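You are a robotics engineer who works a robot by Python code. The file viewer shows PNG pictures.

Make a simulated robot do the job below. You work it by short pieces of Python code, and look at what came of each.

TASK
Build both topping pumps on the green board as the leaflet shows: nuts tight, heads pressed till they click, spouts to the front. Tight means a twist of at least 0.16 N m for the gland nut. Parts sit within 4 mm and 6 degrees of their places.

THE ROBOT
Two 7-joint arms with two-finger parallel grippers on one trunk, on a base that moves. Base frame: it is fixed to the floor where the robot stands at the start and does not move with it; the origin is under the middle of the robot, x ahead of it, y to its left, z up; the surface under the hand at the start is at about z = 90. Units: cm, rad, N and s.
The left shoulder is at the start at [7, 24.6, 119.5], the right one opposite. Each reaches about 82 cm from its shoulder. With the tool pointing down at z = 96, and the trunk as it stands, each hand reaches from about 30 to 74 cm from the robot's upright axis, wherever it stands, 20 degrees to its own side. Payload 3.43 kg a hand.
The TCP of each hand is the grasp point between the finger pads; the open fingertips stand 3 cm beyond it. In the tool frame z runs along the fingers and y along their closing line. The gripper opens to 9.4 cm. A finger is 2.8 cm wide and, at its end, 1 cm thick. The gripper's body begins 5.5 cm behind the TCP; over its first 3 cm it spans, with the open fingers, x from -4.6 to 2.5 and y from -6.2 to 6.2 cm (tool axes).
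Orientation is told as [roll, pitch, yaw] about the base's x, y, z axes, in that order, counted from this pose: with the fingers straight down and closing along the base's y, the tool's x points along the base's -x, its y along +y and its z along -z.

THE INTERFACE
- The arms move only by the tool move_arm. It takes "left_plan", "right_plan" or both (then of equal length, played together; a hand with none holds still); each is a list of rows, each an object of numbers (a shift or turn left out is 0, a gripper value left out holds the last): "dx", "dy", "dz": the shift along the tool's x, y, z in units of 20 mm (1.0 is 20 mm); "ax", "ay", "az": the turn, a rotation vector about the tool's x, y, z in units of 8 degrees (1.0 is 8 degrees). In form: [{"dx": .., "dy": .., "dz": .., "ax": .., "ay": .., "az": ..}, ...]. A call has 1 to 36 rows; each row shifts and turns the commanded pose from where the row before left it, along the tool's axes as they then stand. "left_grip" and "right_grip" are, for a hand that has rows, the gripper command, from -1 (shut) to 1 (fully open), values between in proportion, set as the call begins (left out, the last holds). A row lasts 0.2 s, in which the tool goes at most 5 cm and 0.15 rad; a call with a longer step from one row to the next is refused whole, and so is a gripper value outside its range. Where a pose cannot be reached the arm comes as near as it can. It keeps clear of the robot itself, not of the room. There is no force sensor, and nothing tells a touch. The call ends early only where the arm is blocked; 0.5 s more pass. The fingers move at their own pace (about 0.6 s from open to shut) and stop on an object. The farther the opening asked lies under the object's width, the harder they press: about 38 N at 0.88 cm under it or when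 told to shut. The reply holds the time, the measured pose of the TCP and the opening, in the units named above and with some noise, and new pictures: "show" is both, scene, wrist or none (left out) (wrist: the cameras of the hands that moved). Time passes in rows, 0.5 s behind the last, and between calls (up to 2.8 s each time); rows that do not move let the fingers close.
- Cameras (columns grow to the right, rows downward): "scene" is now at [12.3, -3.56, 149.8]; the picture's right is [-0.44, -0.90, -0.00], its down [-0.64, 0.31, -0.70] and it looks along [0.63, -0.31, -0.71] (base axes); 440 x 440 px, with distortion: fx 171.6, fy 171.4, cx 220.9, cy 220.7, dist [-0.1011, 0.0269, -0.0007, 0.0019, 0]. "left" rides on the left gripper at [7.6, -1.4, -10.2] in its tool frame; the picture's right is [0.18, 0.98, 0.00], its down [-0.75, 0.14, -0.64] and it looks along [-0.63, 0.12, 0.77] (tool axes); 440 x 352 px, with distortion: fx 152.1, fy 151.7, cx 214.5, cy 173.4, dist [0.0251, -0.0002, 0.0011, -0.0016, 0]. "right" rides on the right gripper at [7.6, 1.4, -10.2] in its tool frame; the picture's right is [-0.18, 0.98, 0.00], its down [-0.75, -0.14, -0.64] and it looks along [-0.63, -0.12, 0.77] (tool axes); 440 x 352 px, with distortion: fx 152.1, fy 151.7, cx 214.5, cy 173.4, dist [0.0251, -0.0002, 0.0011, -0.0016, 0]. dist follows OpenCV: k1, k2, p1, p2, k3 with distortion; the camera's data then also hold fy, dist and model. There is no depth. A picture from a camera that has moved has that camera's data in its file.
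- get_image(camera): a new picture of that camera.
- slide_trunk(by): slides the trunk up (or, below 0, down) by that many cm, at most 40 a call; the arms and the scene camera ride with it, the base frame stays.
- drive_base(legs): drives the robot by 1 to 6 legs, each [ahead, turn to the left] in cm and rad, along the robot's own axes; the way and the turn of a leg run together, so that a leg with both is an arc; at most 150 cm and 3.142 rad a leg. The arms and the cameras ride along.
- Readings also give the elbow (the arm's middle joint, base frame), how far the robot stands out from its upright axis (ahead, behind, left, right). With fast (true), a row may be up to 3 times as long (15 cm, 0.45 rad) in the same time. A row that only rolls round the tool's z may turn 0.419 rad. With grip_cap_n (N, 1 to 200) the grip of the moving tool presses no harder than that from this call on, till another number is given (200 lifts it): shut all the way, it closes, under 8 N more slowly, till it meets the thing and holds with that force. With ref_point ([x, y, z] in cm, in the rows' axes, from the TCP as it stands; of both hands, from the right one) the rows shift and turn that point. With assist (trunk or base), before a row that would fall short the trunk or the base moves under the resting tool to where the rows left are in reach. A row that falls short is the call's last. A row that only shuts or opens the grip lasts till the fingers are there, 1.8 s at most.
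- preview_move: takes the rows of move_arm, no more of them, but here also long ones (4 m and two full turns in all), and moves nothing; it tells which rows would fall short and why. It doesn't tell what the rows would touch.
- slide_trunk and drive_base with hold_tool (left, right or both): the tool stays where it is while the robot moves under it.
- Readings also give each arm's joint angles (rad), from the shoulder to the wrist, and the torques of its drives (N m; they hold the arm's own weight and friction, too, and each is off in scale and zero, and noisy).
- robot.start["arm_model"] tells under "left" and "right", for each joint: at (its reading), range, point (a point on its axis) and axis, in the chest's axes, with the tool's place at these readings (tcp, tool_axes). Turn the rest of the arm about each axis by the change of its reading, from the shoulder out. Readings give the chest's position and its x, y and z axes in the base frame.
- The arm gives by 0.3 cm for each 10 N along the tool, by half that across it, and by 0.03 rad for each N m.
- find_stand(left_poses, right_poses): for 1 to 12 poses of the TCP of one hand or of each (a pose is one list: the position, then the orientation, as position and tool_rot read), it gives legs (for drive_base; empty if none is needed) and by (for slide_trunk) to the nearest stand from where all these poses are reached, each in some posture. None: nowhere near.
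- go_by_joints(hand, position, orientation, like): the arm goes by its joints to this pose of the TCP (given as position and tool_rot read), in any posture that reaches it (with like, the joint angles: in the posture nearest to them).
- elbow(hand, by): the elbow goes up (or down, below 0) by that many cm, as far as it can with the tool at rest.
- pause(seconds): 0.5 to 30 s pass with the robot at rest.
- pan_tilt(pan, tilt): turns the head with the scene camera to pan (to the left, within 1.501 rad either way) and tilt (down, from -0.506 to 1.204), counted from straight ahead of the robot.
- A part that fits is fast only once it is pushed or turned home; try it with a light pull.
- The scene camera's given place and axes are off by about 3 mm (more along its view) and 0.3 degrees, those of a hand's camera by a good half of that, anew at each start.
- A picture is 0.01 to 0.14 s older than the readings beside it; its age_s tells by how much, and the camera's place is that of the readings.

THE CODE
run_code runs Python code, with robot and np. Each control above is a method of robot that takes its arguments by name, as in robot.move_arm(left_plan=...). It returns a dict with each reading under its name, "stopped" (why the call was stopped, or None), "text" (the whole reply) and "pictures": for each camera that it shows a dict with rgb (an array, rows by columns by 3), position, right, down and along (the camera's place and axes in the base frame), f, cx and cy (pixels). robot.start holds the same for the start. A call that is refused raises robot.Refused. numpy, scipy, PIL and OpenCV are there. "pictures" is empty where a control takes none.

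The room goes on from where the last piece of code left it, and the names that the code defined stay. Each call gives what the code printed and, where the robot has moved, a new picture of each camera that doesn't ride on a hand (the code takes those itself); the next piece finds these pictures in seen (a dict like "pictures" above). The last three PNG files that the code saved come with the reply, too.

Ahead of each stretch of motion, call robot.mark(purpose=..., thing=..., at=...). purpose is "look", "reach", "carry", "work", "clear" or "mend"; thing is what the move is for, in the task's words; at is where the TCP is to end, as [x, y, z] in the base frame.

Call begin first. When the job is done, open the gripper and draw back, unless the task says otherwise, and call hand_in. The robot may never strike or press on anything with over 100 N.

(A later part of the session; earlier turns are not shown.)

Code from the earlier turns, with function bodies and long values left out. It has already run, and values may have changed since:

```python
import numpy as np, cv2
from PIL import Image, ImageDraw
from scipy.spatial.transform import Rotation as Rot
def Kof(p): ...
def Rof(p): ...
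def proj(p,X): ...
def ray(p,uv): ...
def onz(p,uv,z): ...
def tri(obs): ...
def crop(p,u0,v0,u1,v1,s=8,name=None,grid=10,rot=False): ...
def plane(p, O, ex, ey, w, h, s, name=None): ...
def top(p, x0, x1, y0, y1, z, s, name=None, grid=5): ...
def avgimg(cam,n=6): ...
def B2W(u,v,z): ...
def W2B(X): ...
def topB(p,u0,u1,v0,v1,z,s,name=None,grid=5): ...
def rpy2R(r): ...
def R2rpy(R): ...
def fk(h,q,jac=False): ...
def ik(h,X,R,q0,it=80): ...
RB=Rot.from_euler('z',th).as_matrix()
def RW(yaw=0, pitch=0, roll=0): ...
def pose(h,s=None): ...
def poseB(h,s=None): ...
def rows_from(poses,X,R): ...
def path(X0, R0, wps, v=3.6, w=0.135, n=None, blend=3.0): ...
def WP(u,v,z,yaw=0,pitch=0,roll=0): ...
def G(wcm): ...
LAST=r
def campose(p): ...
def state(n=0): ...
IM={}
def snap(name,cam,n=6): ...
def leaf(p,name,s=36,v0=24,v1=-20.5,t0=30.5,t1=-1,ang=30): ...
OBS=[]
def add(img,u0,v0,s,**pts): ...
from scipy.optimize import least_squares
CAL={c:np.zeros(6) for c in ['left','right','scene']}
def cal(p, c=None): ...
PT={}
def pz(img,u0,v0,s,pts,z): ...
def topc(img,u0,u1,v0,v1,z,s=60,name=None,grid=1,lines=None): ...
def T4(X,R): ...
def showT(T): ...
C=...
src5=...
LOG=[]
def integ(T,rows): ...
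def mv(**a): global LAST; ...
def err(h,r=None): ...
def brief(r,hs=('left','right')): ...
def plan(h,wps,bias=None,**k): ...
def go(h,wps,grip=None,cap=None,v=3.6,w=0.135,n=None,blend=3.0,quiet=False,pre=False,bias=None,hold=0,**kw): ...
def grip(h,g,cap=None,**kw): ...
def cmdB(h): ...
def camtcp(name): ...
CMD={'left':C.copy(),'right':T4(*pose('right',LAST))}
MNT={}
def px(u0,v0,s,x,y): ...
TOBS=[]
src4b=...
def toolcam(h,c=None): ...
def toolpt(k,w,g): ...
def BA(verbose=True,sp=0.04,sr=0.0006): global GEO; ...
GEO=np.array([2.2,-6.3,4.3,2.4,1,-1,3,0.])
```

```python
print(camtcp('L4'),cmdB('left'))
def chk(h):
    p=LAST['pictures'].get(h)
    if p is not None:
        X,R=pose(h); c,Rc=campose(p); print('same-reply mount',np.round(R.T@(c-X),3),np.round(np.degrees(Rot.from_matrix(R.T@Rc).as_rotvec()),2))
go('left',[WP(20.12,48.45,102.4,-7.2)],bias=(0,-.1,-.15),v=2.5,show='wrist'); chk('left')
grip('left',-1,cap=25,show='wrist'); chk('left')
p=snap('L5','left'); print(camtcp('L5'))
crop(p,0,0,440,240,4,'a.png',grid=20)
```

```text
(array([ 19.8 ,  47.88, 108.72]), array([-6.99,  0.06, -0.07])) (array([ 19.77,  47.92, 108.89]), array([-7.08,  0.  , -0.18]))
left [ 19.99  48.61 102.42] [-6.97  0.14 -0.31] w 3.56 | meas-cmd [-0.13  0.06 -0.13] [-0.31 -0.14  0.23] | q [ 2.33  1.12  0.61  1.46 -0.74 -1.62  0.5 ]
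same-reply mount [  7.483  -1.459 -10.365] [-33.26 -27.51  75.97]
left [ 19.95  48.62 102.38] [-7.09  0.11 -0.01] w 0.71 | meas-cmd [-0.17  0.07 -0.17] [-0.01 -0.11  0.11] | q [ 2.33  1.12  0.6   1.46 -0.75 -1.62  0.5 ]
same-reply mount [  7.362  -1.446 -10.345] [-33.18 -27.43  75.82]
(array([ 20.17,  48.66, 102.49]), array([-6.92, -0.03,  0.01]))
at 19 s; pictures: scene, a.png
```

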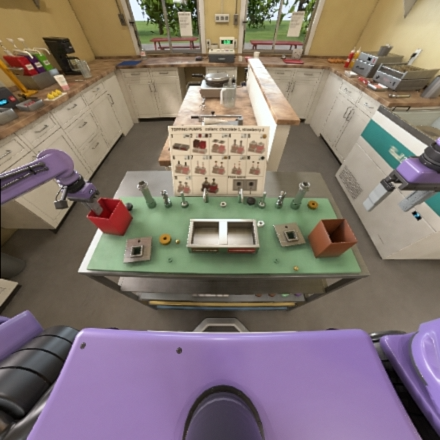

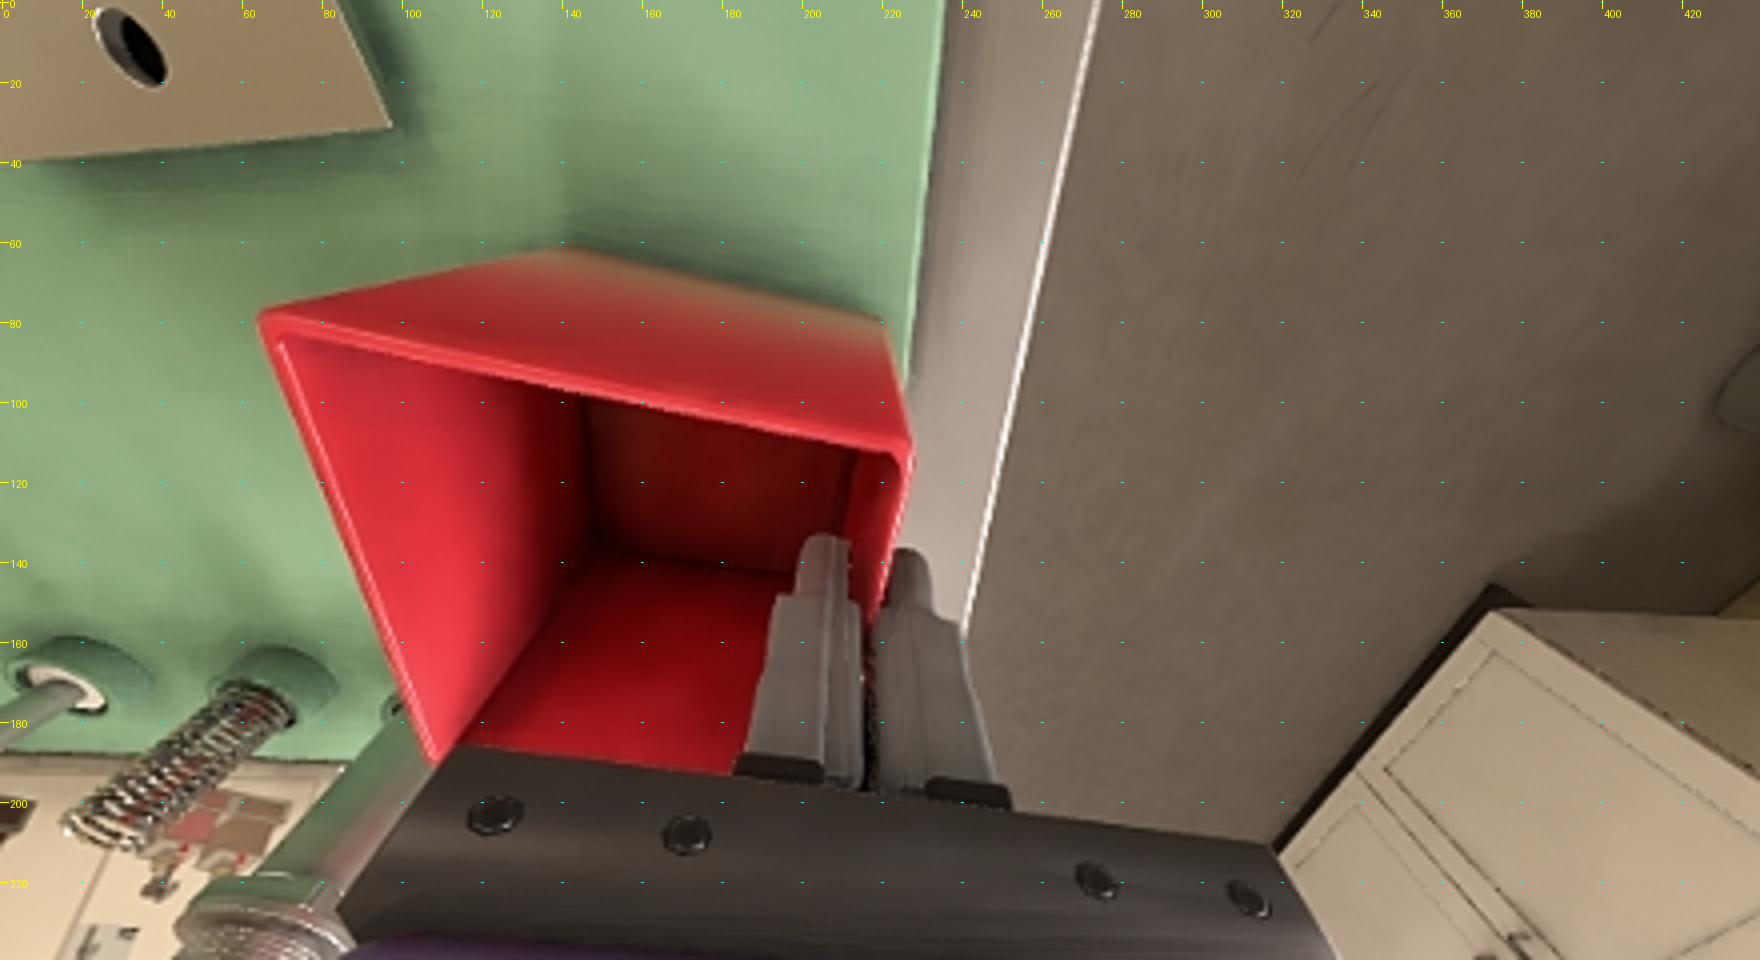

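```python
Mi=np.diag([1,-1,1.]); Mc=np.diag([-1,1,1.])
Rl=Rot.from_matrix([MNT['left'][1],Mi@MNT['right'][1]@Mc]).mean().as_matrix()
print(np.round(Rl.T,4))
MNT={'left':(np.array([7.6,-1.42,-10.2]),Rl),'right':(np.array([7.6,1.42,-10.2]),Mi@Rl@Mc)}
add('L5',0,0,4,redFR=(255,312),redFL=(913,436),redbFR=(568,247),lidL_BL=(393,126),lidL_h=(131,47))
BA(['red','rail','board','br','lidL'])
for k in IM:
    if IM[k]['cam']!='scene': print(k,*camtcp(k),*poseB(IM[k]['cam'],IM[k]['read']),np.round(IM[k].get('adj',np.zeros(6))[:3],3))
p=snap('L5b','left')
crop(p,180,100,260,200,12,'a.png',grid=10)
```

```text
[[ 0.1844  0.9829  0.0006]
 [-0.7532  0.1417 -0.6423]
 [-0.6314  0.118   0.7664]]
left [ 0.019  0.05  -0.005] [-0.051  0.139  0.044] sd [0.023 0.071 0.102] [0.094 0.06  0.053] [  7.57  -1.39 -10.24]
right [0.053 0.1   0.325] [-0.309 -0.1    0.122] sd [0.024 0.071 0.101] [0.107 0.061 0.055] [  7.31   1.42 -10.01]
scene [ 0.052 -0.094 -0.067] [ 0.055  0.046 -0.086] sd [0.139 0.16  0.113] [0.132 0.096 0.061] 
geo [ 2.43 -6.52  3.91  2.15  1.31 -1.26  2.97  0.08] tool res [0.2 0.  0.1 0.2 0.2 0.2 0.2 2.3 0.3 0.3 2.7 0.1 0.2 0.2 0.2 0.5 0.5 0.9 1.6]
railFR [  7.85 -12.5   96.04] sd [0.09 0.05 0.12] L1:0.2 R1:0.4 S1:0.4 L0:0.0 R0:0.1 S0:0.6
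railFL [ 7.86 12.47 96.05] sd [0.09 0.06 0.14] L1:0.1 S1:0.7 L0:0.2 R0:0.1
railBL [19.75 12.52 96.15] sd [0.15 0.08 0.23] L1:0.2 S1:0.1 S0:0.3
railBR [ 19.71 -12.5   96.2 ] sd [0.1  0.06 0.13] L1:0.6 R1:0.2 S1:0.2 L0:1.2 R0:0.2
lidL_FR [ 4.24 25.85 92.43] sd [0.09 0.07 0.14] L1:0.4 S1:0.1 L0:0.4 R0:0.3 S0:0.3
lidL_FL [ 2.74 35.55 92.39] sd [0.1  0.09 0.14] L1:0.1 S1:0.2 L0:0.5 R0:0.1 S0:0.3
lidL_BL [12.31 37.15 92.67] sd [0.08 0.05 0.12] L1:0.2 S1:0.6 L0:1.1 L4:0.3 L5:0.4
lidL_BR [13.83 27.56 92.48] sd [0.09 0.06 0.12] L1:0.2 S1:0.4 L0:0.9 R0:0.9 S0:0.4 L4:0.2
lidL_h [11.56 32.   92.55] sd [0.08 0.05 0.11] L1:0.2 S1:0.2 L0:0.4 R0:0.2 S0:0.2 L4:0.8 L5:0.3
redFR [ 14.44  39.9  102.69] sd [0.08 0.05 0.11] L1:0.2 S1:0.4 L0:0.7 L4:0.9 L5:0.4
redFL [ 15.5   49.17 102.56] sd [0.08 0.04 0.13] L1:0.5 S1:0.3 L0:0.6 S0:0.3 L4:0.3 L5:0.7
redBL [ 24.91  47.94 102.71] sd [0.1  0.06 0.13] L1:0.1 S1:0.6 L4:0.1
redBR [ 23.74  38.59 102.57] sd [0.09 0.06 0.12] L1:0.4 S1:0.4 L4:0.1
redbFR [14.44 39.99 91.19] sd [0.08 0.05 0.13] L1:0.3 S1:0.6 L0:0.2 R0:0.9 L4:0.5 L5:0.4
redbBR [23.44 38.58 91.5 ] sd [0.21 0.2  0.26] L1:0.3 S1:0.0 R0:0.3
boardBL [36.11 49.98 90.99] sd [0.15 0.08 0.18] L1:0.2 L4:0.1
boardBR [ 36.36 -50.08  91.  ] sd [0.16 0.18 0.21] L1:0.1 R1:0.1 S1:0.1
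brBL [ 15.24 -33.88 102.39] sd [0.1  0.22 0.25] L1:0.0 S1:0.0
brbBL [ 15.14 -33.78  90.97] sd [0.11 0.25 0.35] L1:0.1 S1:0.3
brFR [  6.18 -43.21 102.67] sd [0.09 0.08 0.15] R1:0.3 S1:0.2 R0:0.4 S0:0.1
brFL [  5.83 -33.89 102.64] sd [0.09 0.06 0.14] R1:0.1 S1:0.8 R0:0.3
brBR [ 15.6  -42.84 102.62] sd [0.11 0.09 0.16] R1:0.1 S1:0.2 R0:0.2
brbFL [  5.84 -34.09  91.43] sd [0.1  0.07 0.17] R1:0.2 S1:0.3 R0:0.2 S0:0.4
boardFR [  0.32 -49.99  90.96] sd [0.09 0.1  0.18] R1:0.0 S1:0.1 R0:0.1 S0:0.5
boardFL [ 0.12 49.65 91.08] sd [0.26 0.22 0.37] S1:0.0 S0:0.0
L0 [ -6.31  25.64 125.81] [14.78 -0.07  0.04] [ -6.23  25.77 125.81] [14.74 -0.    0.  ] [0.063 0.011 0.004]
R0 [ -2.69 -15.57 119.6 ] [14.8   0.06 -0.04] [ -2.44 -15.53 119.63] [14.86  0.01 -0.06] [0.012 0.009 0.017]
L1 [ 15.5   -1.46 125.79] [ 0.48 -0.01 -0.05] [ 15.48  -1.33 125.8 ] [0.53 0.06 0.  ] [-0.049 -0.01  -0.005]
R1 [  8.69 -42.47 119.62] [ 0.59  0.04 -0.01] [  8.94 -42.46 119.66] [ 0.59  0.06 -0.06] [ 0.01  -0.021 -0.018]
L2 [ 36.04   2.11 117.57] [-0.05 66.    0.07] [ 35.83   2.01 117.62] [ 0.03 66.    0.07] [0. 0. 0.]
L3 [ 36.14   0.89 110.92] [-0.44 39.95 -0.03] [ 36.12   1.   110.85] [-0.34 39.99 -0.05] [0. 0. 0.]
L4 [ 19.79  47.8  108.74] [-7.01  0.05 -0.04] [ 19.78  47.75 108.69] [-7.03 -0.07 -0.11] [ 0.018  0.024 -0.016]
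L5 [ 20.16  48.59 102.5 ] [-6.95 -0.04  0.04] [ 19.95  48.62 102.38] [-7.09  0.11 -0.01] [-0.065 -0.017  0.021]
at 19 s; pictures: a.png
```

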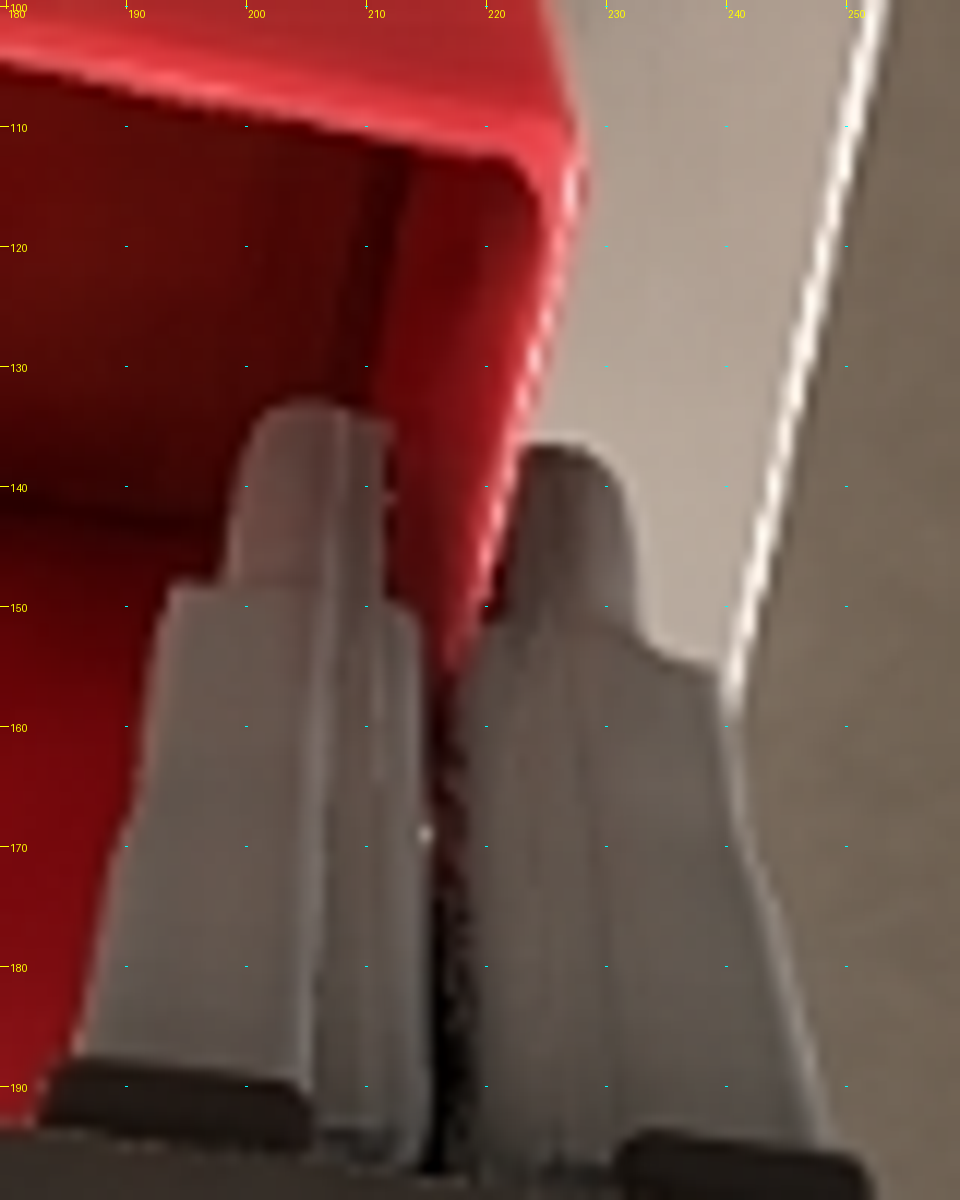

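```python
def toolray(h,uv,axis,val):
    p=toolcam(h); d=ray(p,uv); o=p['position']; return np.round(o+d*((val-o[axis])/d[:,axis])[:,None],2)
print(toolray('left',[px(180,100,12,*q) for q in [(392,422),(386,597),(418,612),(228,580),(172,588),(240,470),(425,900),(520,442),(500,625),(470,660),(740,665),(638,635)]],0,1.31))
```

```text
[[ 1.31 -0.41  2.92]
 [ 1.31 -0.42  0.31]
 [ 1.31 -0.21  0.19]
 [ 1.31 -1.47  0.2 ]
 [ 1.31 -1.82 -0.01]
 [ 1.31 -1.5   1.73]
 [ 1.31 -0.17 -2.75]
 [ 1.31  0.61  2.96]
 [ 1.31  0.35  0.19]
 [ 1.31  0.13 -0.3 ]
 [ 1.31  2.01  0.17]
 [ 1.31  1.31  0.35]]
at 19 s; pictures: none, as the robot has not moved
```

```python
robot.mark(purpose="mend",thing="red strawberry jar",at=B2W(20.15,48.45,100.4).tolist())
go('left',[WP(20.15,48.45,100.4,-7.2)],grip=G(1.8),v=1.0)
grip('left',-1,cap=30)
p=snap('L6','left'); print(camtcp('L6'))
crop(p,0,40,260,220,6,'a.png',grid=10)
topc('L1',6,21,-14,14,96.1,55,'b.png')
```

```text
left [ 20.08  48.5  100.33] [-7.09 -0.    0.  ] w 1.81 | meas-cmd [-0.07  0.05 -0.07] [0.   0.   0.11] | q [ 2.29  1.12  0.6   1.46 -0.78 -1.56  0.48]
left [ 20.09  48.52 100.32] [-7.09 -0.    0.  ] w 0.69 | meas-cmd [-0.06  0.07 -0.08] [0.   0.   0.11] | q [ 2.29  1.11  0.6   1.46 -0.78 -1.56  0.48]
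(array([ 20.2 ,  48.42, 100.35]), array([-7.02,  0.09, -0.03]))
at 21 s; pictures: scene, a.png, b.png
```

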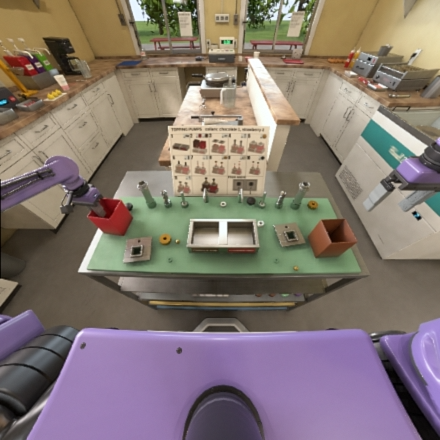

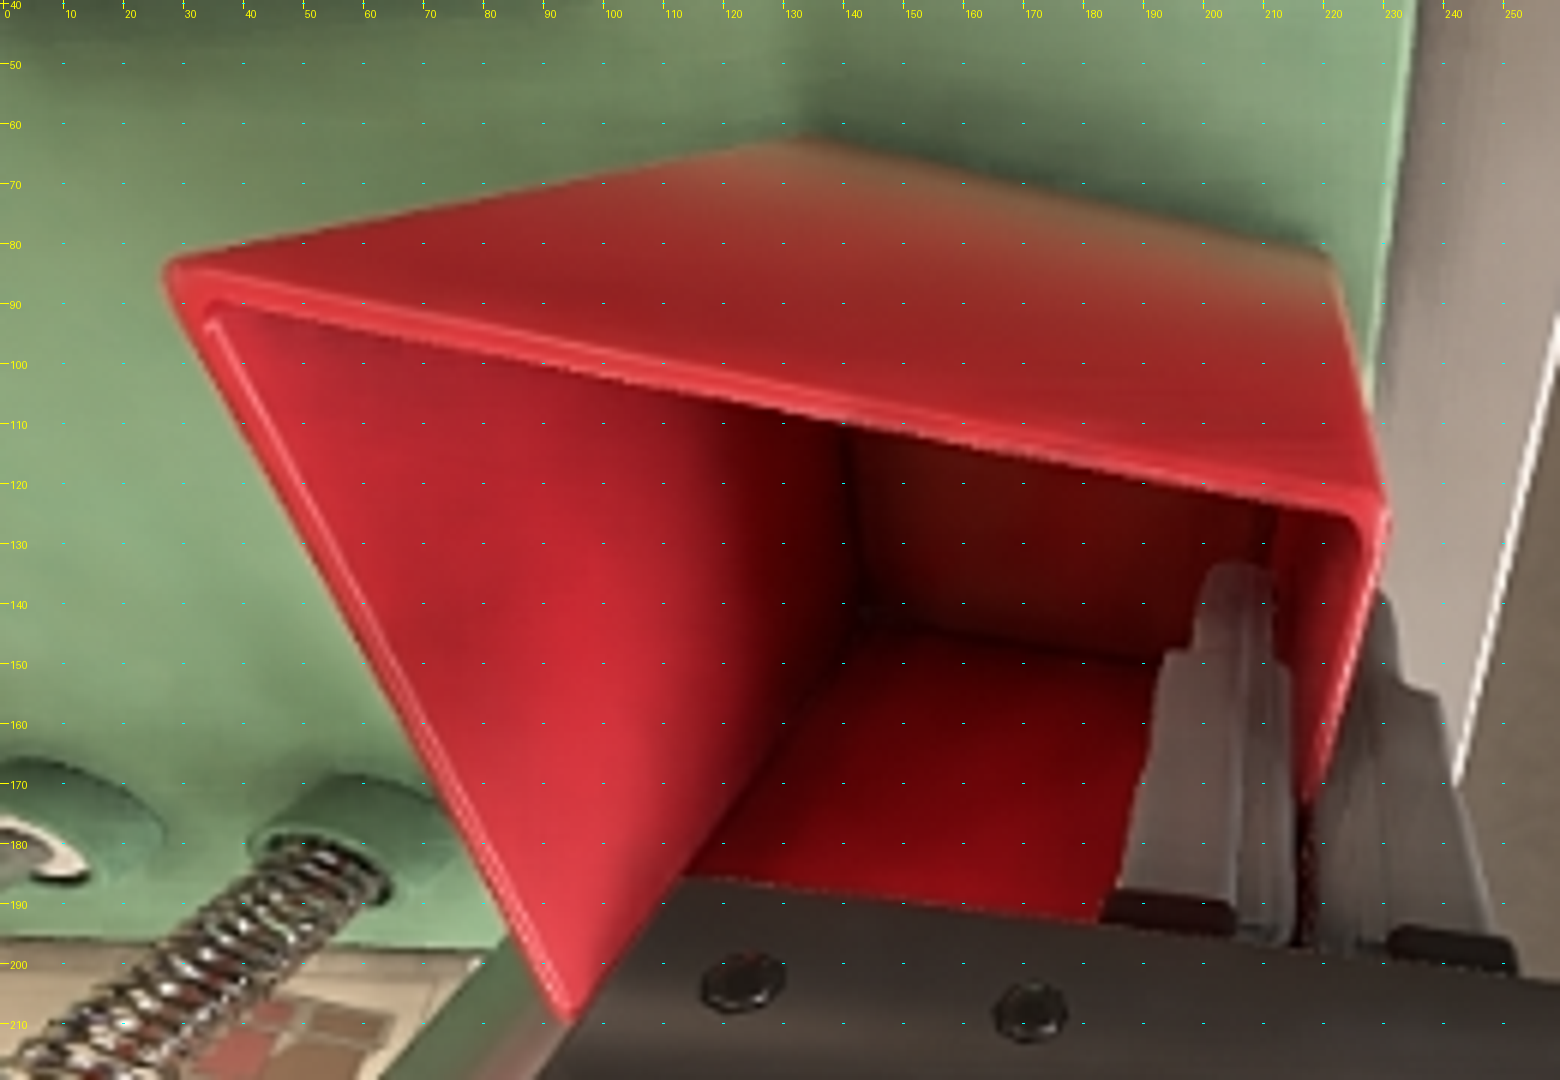

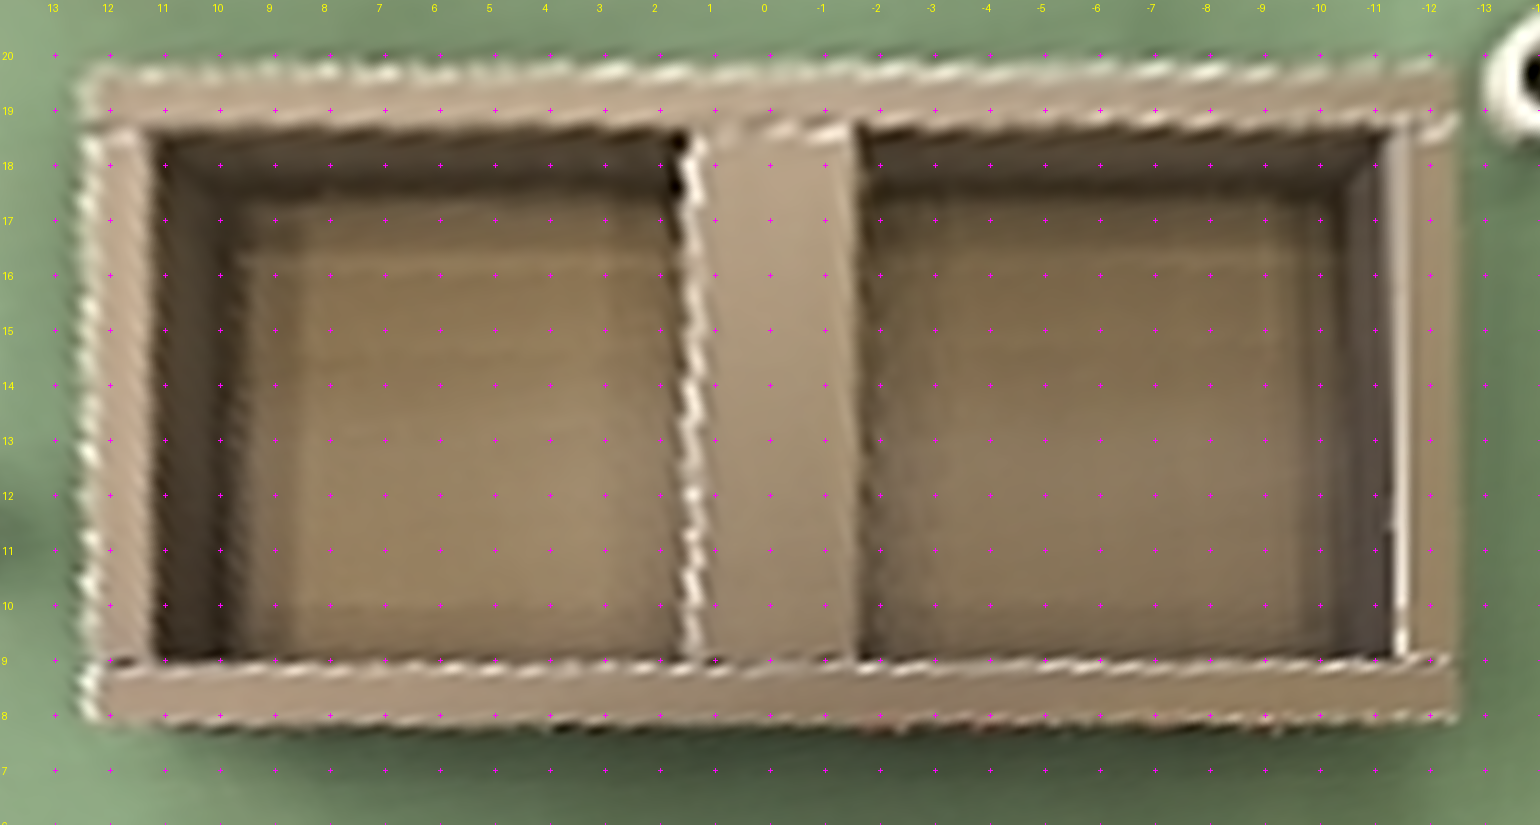

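```python
robot.mark(purpose="carry",thing="red strawberry jar",at=B2W(13.83,-1.88,100.9).tolist())
go('left',[WP(20,48,108,-7),WP(13.9,3,108.5,0.25),WP(13.83,-1.88,106.3,0.25)],blend=4)
p=snap('L7','left'); print(camtcp('L7')); snap('S3','scene')
def jarlines(img,ctr,yaw,z0,z1,a=4.7,col=(0,255,255)):
    c,s=np.cos(np.radians(yaw)),np.sin(np.radians(yaw))
    P=[(ctr[0]+c*x-s*y,ctr[1]+s*x+c*y) for x,y in [(-a,-a),(-a,a),(a,a),(a,-a)]]
    L=[]
    for i in range(4):
        for z in {z0,z1}: L.append((np.linspace(B2W(*P[i],z),B2W(*P[(i+1)%4],z),12),col))
        L.append((np.linspace(B2W(*P[i],z0),B2W(*P[i],z1),12),col))
    return L
def circ(u,v,z,r,col=(0,255,255),n=48):
    a=np.linspace(0,2*np.pi,n+1); return [(np.array([B2W(u+r*np.cos(t),v+r*np.sin(t),z) for t in a]),col)]
def over(img,box,s,L,name='a.png',grid=10,gain=1.0,gamma=1.0):
    p=cal(img); rgb=255*np.clip(p['rgb']*gain/255,0,1)**gamma
    im=crop(rgb,*box,s,None,grid); d=ImageDraw.Draw(im)
    for X,col in L:
        uv=(proj(p,X)-np.array(box[:2])+.5)*s
        d.line([tuple(q) for q in uv],fill=col,width=1)
    im.save(name); return im
over('L7',(0,20,280,220),6,jarlines('L7',(13.85,-6.43),.25,96.1,96.1,4.83,(255,255,0))+jarlines('L7',(13.78,6.42),.25,96.1,96.1,4.83,(255,255,0)))
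d=np.abs(IM['L7']['rgb'].astype(int)-IM['L6']['rgb']); 
Image.fromarray(((IM['L7']['rgb'].astype(int)+IM['L6']['rgb'])//2).astype(np.uint8)[40:220,0:260]).resize((1560,1080),Image.BICUBIC).save('b.png')
```

```text
left [ 13.73  -1.93 106.24] [ 0.25 -0.12  0.29] w 0.69 | meas-cmd [-0.1  -0.05 -0.06] [ 0.29  0.12 -0.  ] | q [ 2.29  0.08  0.96  1.62 -0.41 -1.35  1.5 ]
(array([ 13.76,  -1.78, 106.33]), array([ 0.11, -0.14,  0.32]))
at 25 s; pictures: scene, a.png, b.png
```

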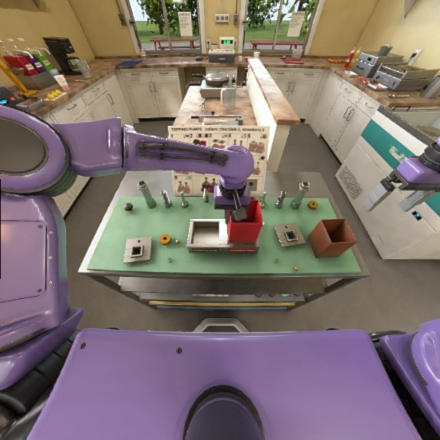

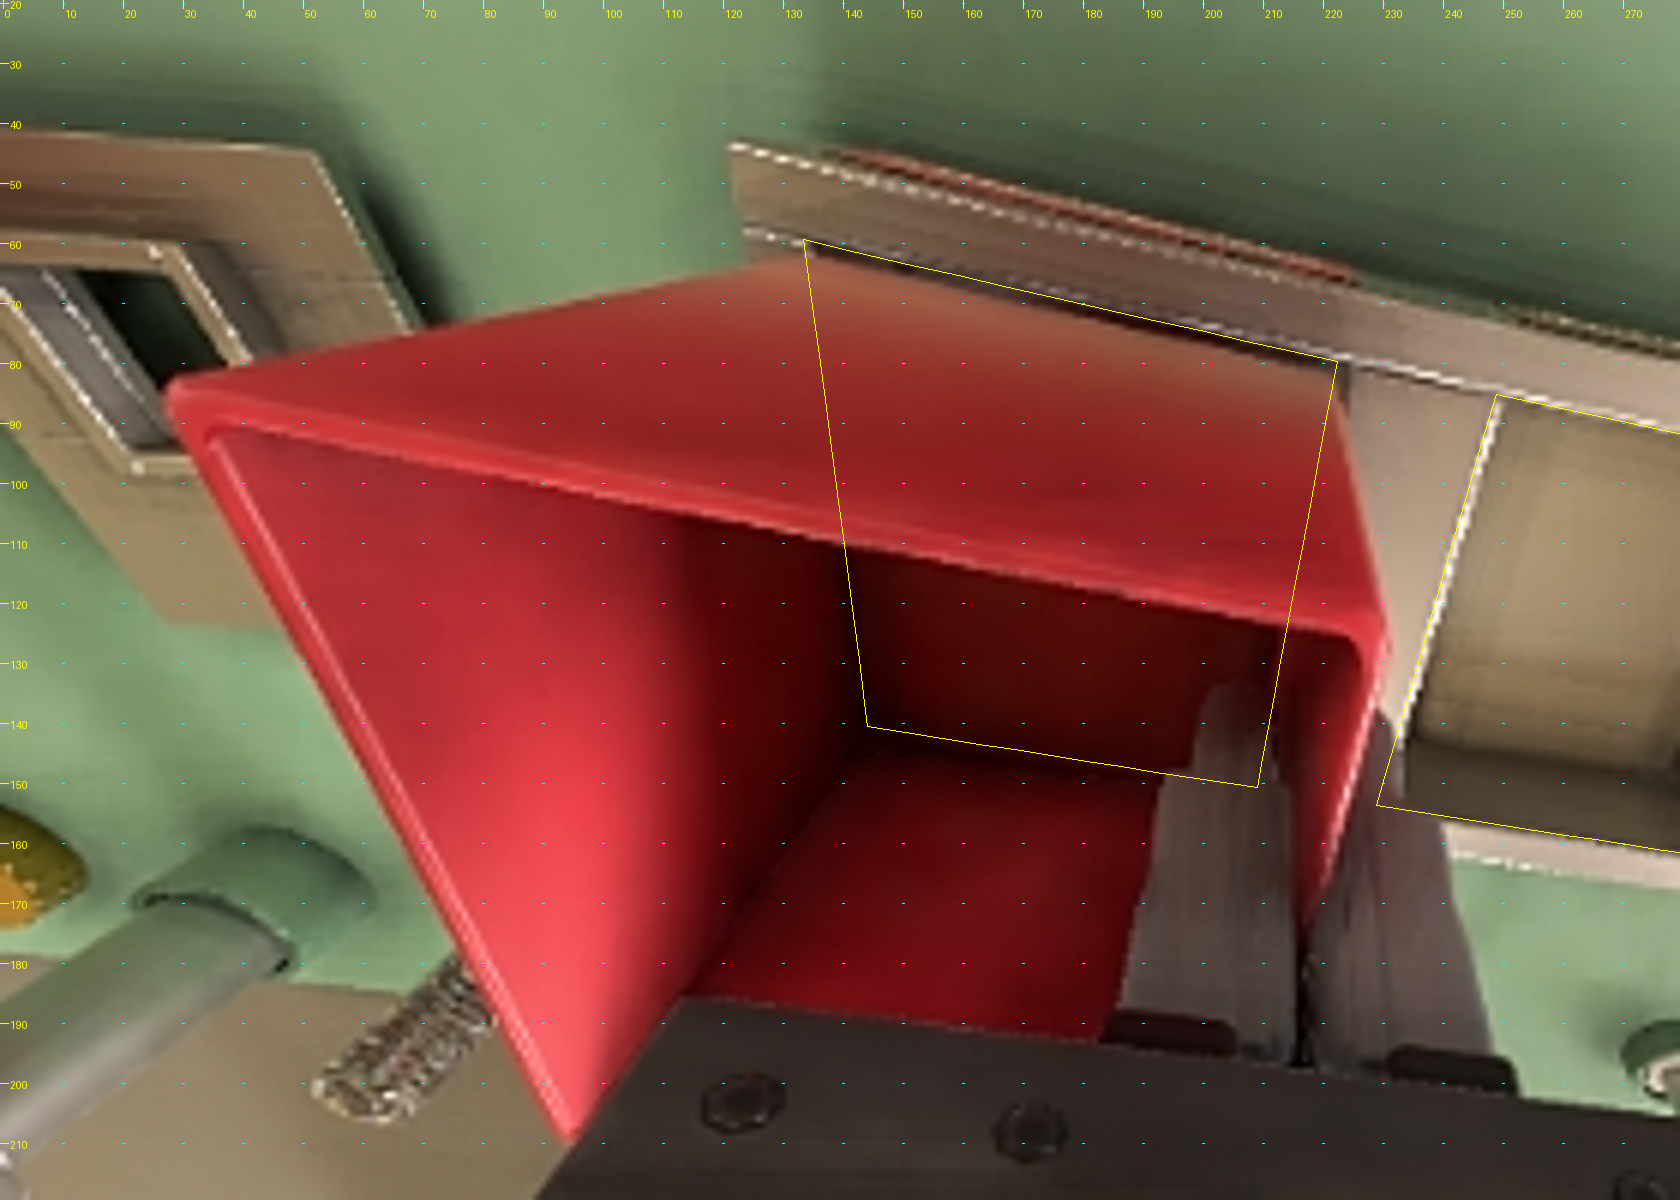

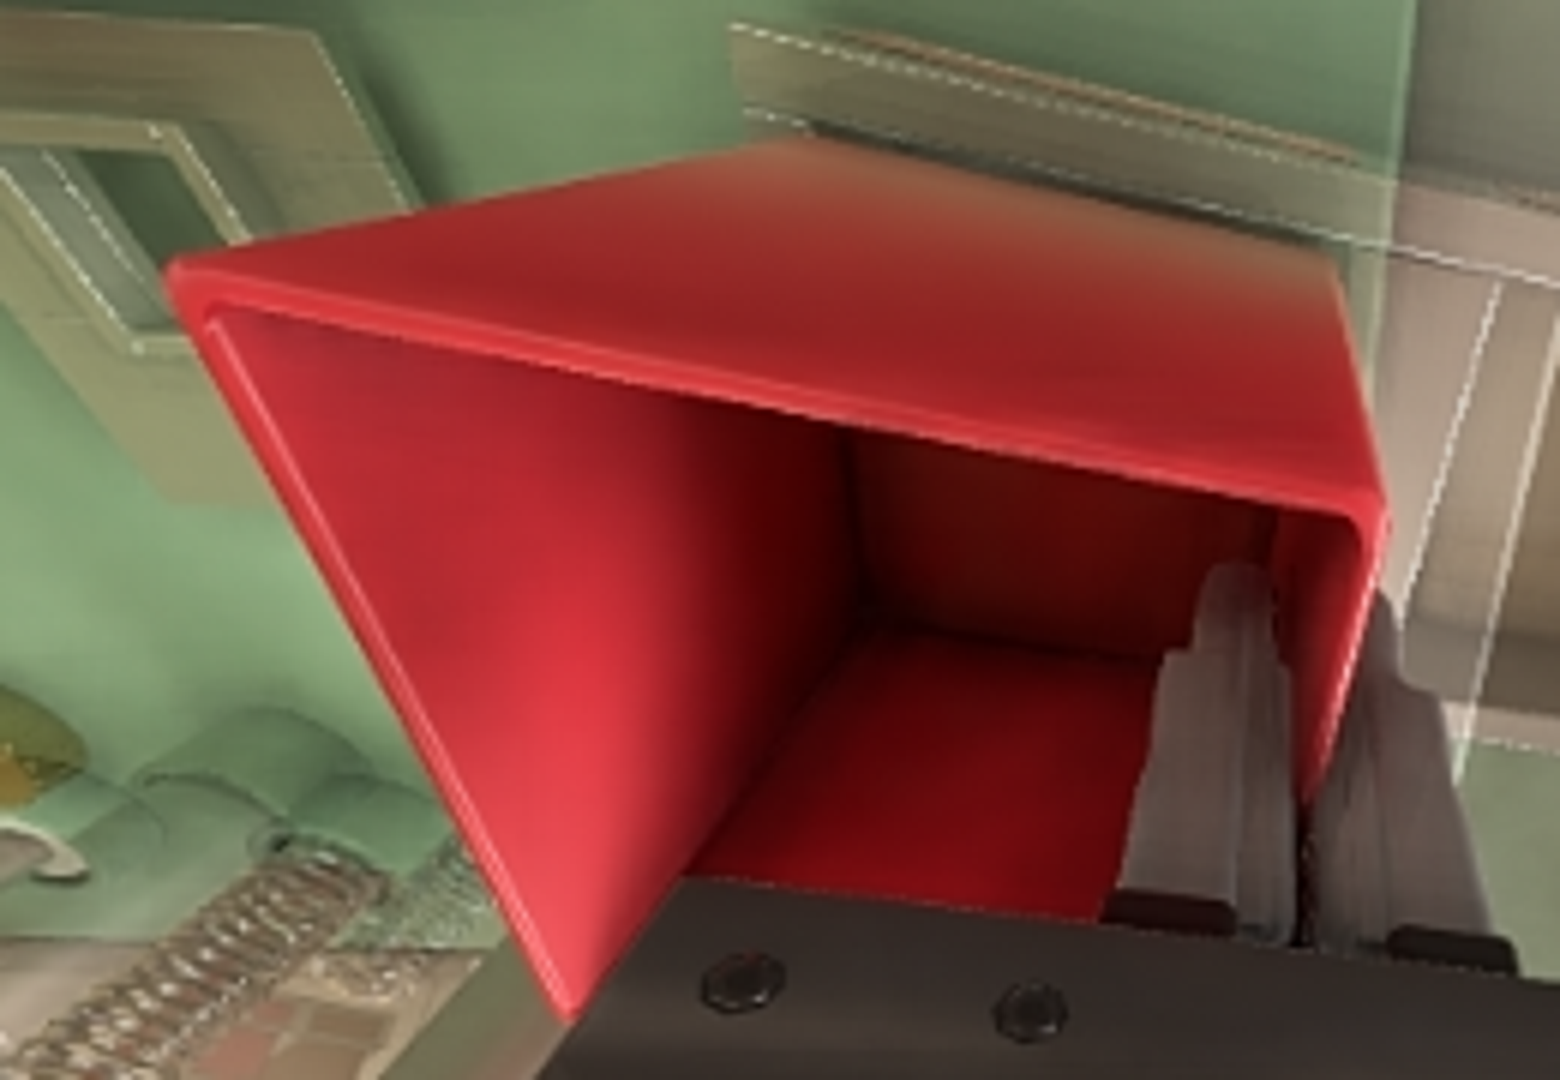

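```python
a=pz('L7',0,20,6,[(805,256),(1335,376)],97.08); b=pz('L7',0,20,6,[(806,243),(1349,366),(1497,398)],96.1)
print(a,b,a.mean(0),b[:2].mean(0))
```

```text
[[  9.13 -10.91  97.08]
 [  9.1   -1.69  97.08]] [[  9.08 -11.24  96.1 ]
 [  9.03  -1.38  96.1 ]
 [  9.02   1.6   96.1 ]] [ 9.115 -6.3   97.08 ] [ 9.055 -6.31  96.1  ]
at 25 s; pictures: none, as the robot has not moved
```

```python
go('left',[WP(13.9,-1.9,100.8,0.25)],v=1.5)
p=snap('L8','left'); print(camtcp('L8'),cmdB('left'))
print(LAST['left_joint torques'],IM['L7']['read']['left_joint torques'])
def blend(a,b,box,s,name):
    A=IM[a]['rgb'].astype(int); B=IM[b]['rgb'].astype(int)
    o=np.stack([A.mean(2),B.mean(2),B.mean(2)],2)
    return crop(o,*box,s,name)
blend('L7','L8',(0,20,280,220),5,'b.png')
over('L8',(0,20,280,220),5,[])
```

```text
left [ 13.84  -0.97 102.36] [ 0.19  0.41 -3.78] w 1.88 | meas-cmd [-0.06  0.93  1.56] [-3.78 -0.42 -0.07] | q [ 2.21  0.12  0.93  1.67 -0.54 -1.19  1.47]
(array([ 13.86,  -1.06, 102.18]), array([ 0.24,  0.34, -3.72])) (array([ 13.9,  -1.9, 100.8]), array([ 0.25, -0.  ,  0.  ]))
[4.07, -6.73, 4.31, 0.78, 0.41, 2.42, 0.25] [15.28, 5.25, 5.29, -4.85, -0.14, 0.08, 0.15]
at 27 s; pictures: scene, b.png, a.png
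```

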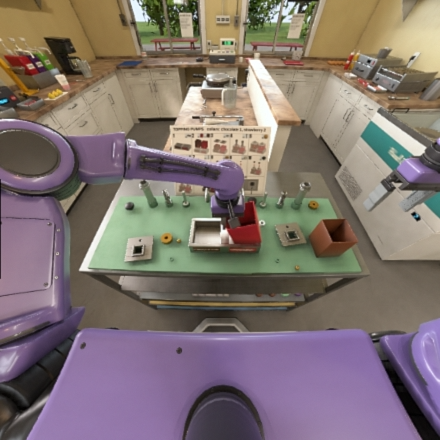

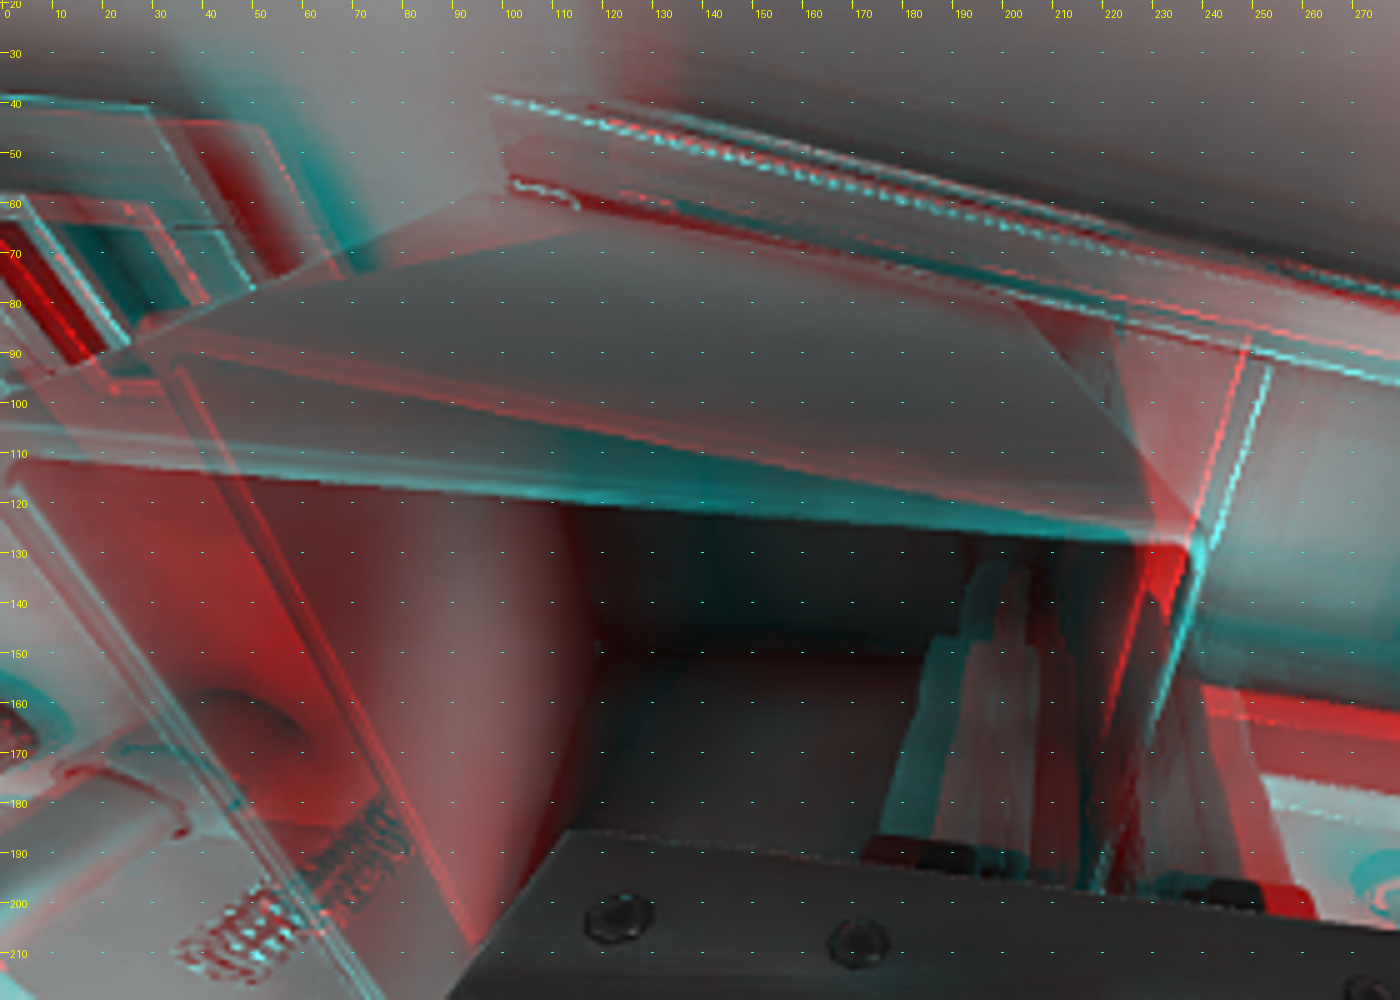

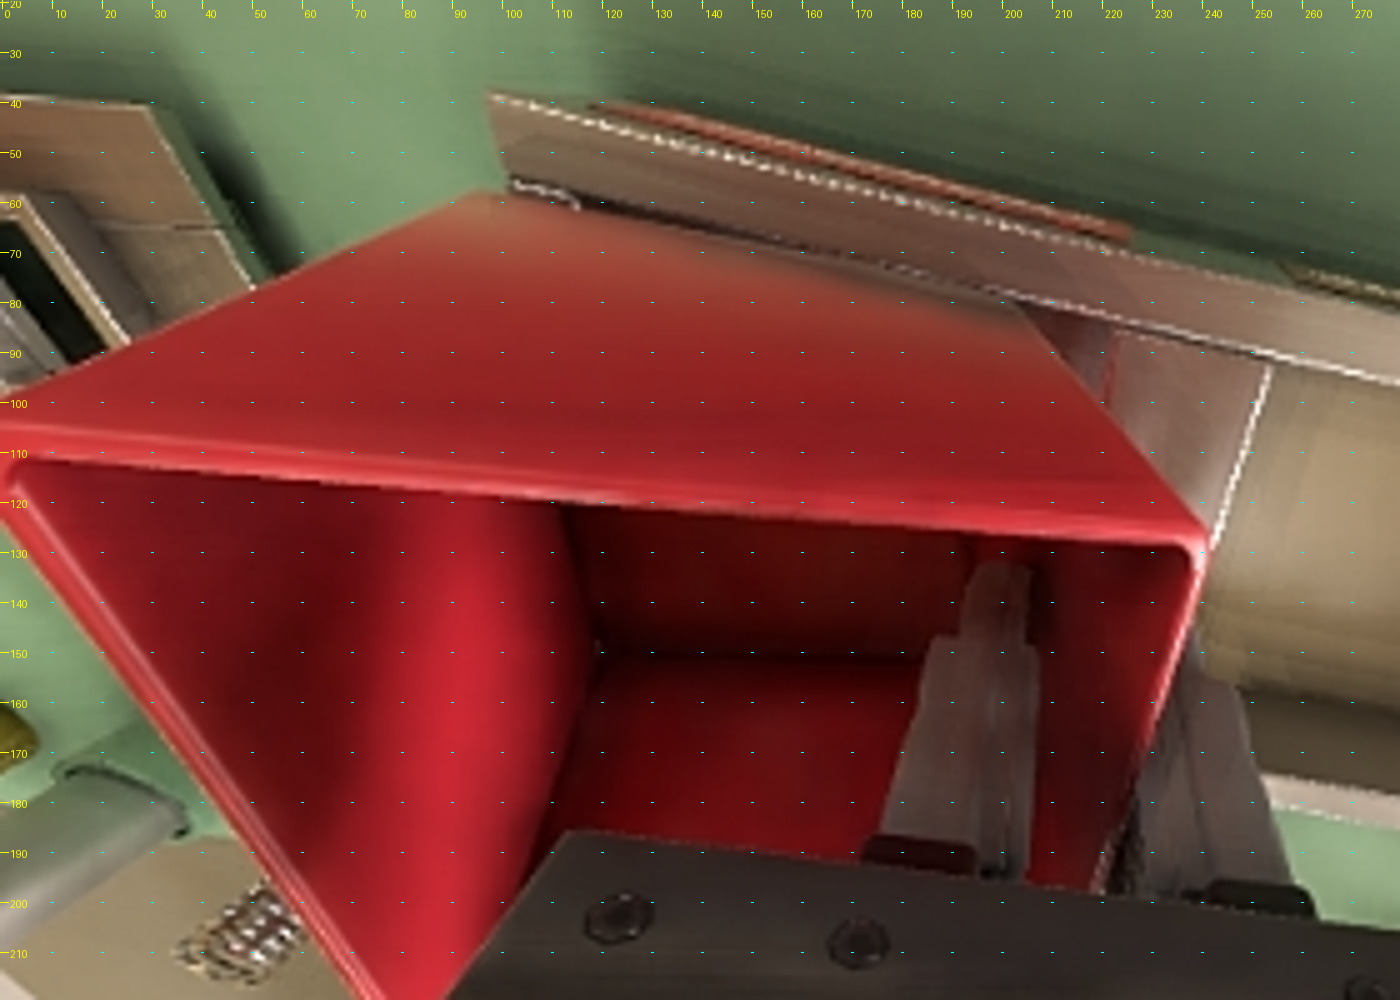

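```python
robot.mark(purpose="mend",thing="red strawberry jar",at=B2W(13.9,-1.75,106.0).tolist())
go('left',[WP(13.9,-1.75,106.0,0.25)],v=1.5)
p=snap('L9','left'); print(camtcp('L9'),cmdB('left')); snap('S4','scene')
print(LAST['left_joint torques'])
blend('L7','L9',(0,20,280,220),5,'b.png')
over('L9',(110,30,260,110),11,jarlines('L9',(13.85,-6.43),.25,96.1,96.1,4.83,(255,255,0)),gamma=.7)
over('S4',(180,190,280,260),14,[],'c.png')
```

```text
left [ 13.89  -1.79 105.97] [ 0.59  0.   -0.17] w 0.67 | meas-cmd [-0.01 -0.04 -0.03] [-0.17 -0.    0.34] | q [ 2.28  0.09  0.96  1.63 -0.43 -1.34  1.5 ]
(array([ 13.93,  -1.69, 105.9 ]), array([ 0.54, -0.11, -0.19])) (array([ 13.9 ,  -1.75, 106.  ]), array([ 0.25, -0.  ,  0.  ]))
[16.04, 5.18, 5.62, -5.27, -0.13, 0.04, 0.15]
at 28 s; pictures: scene, b.png, a.png, c.png
```

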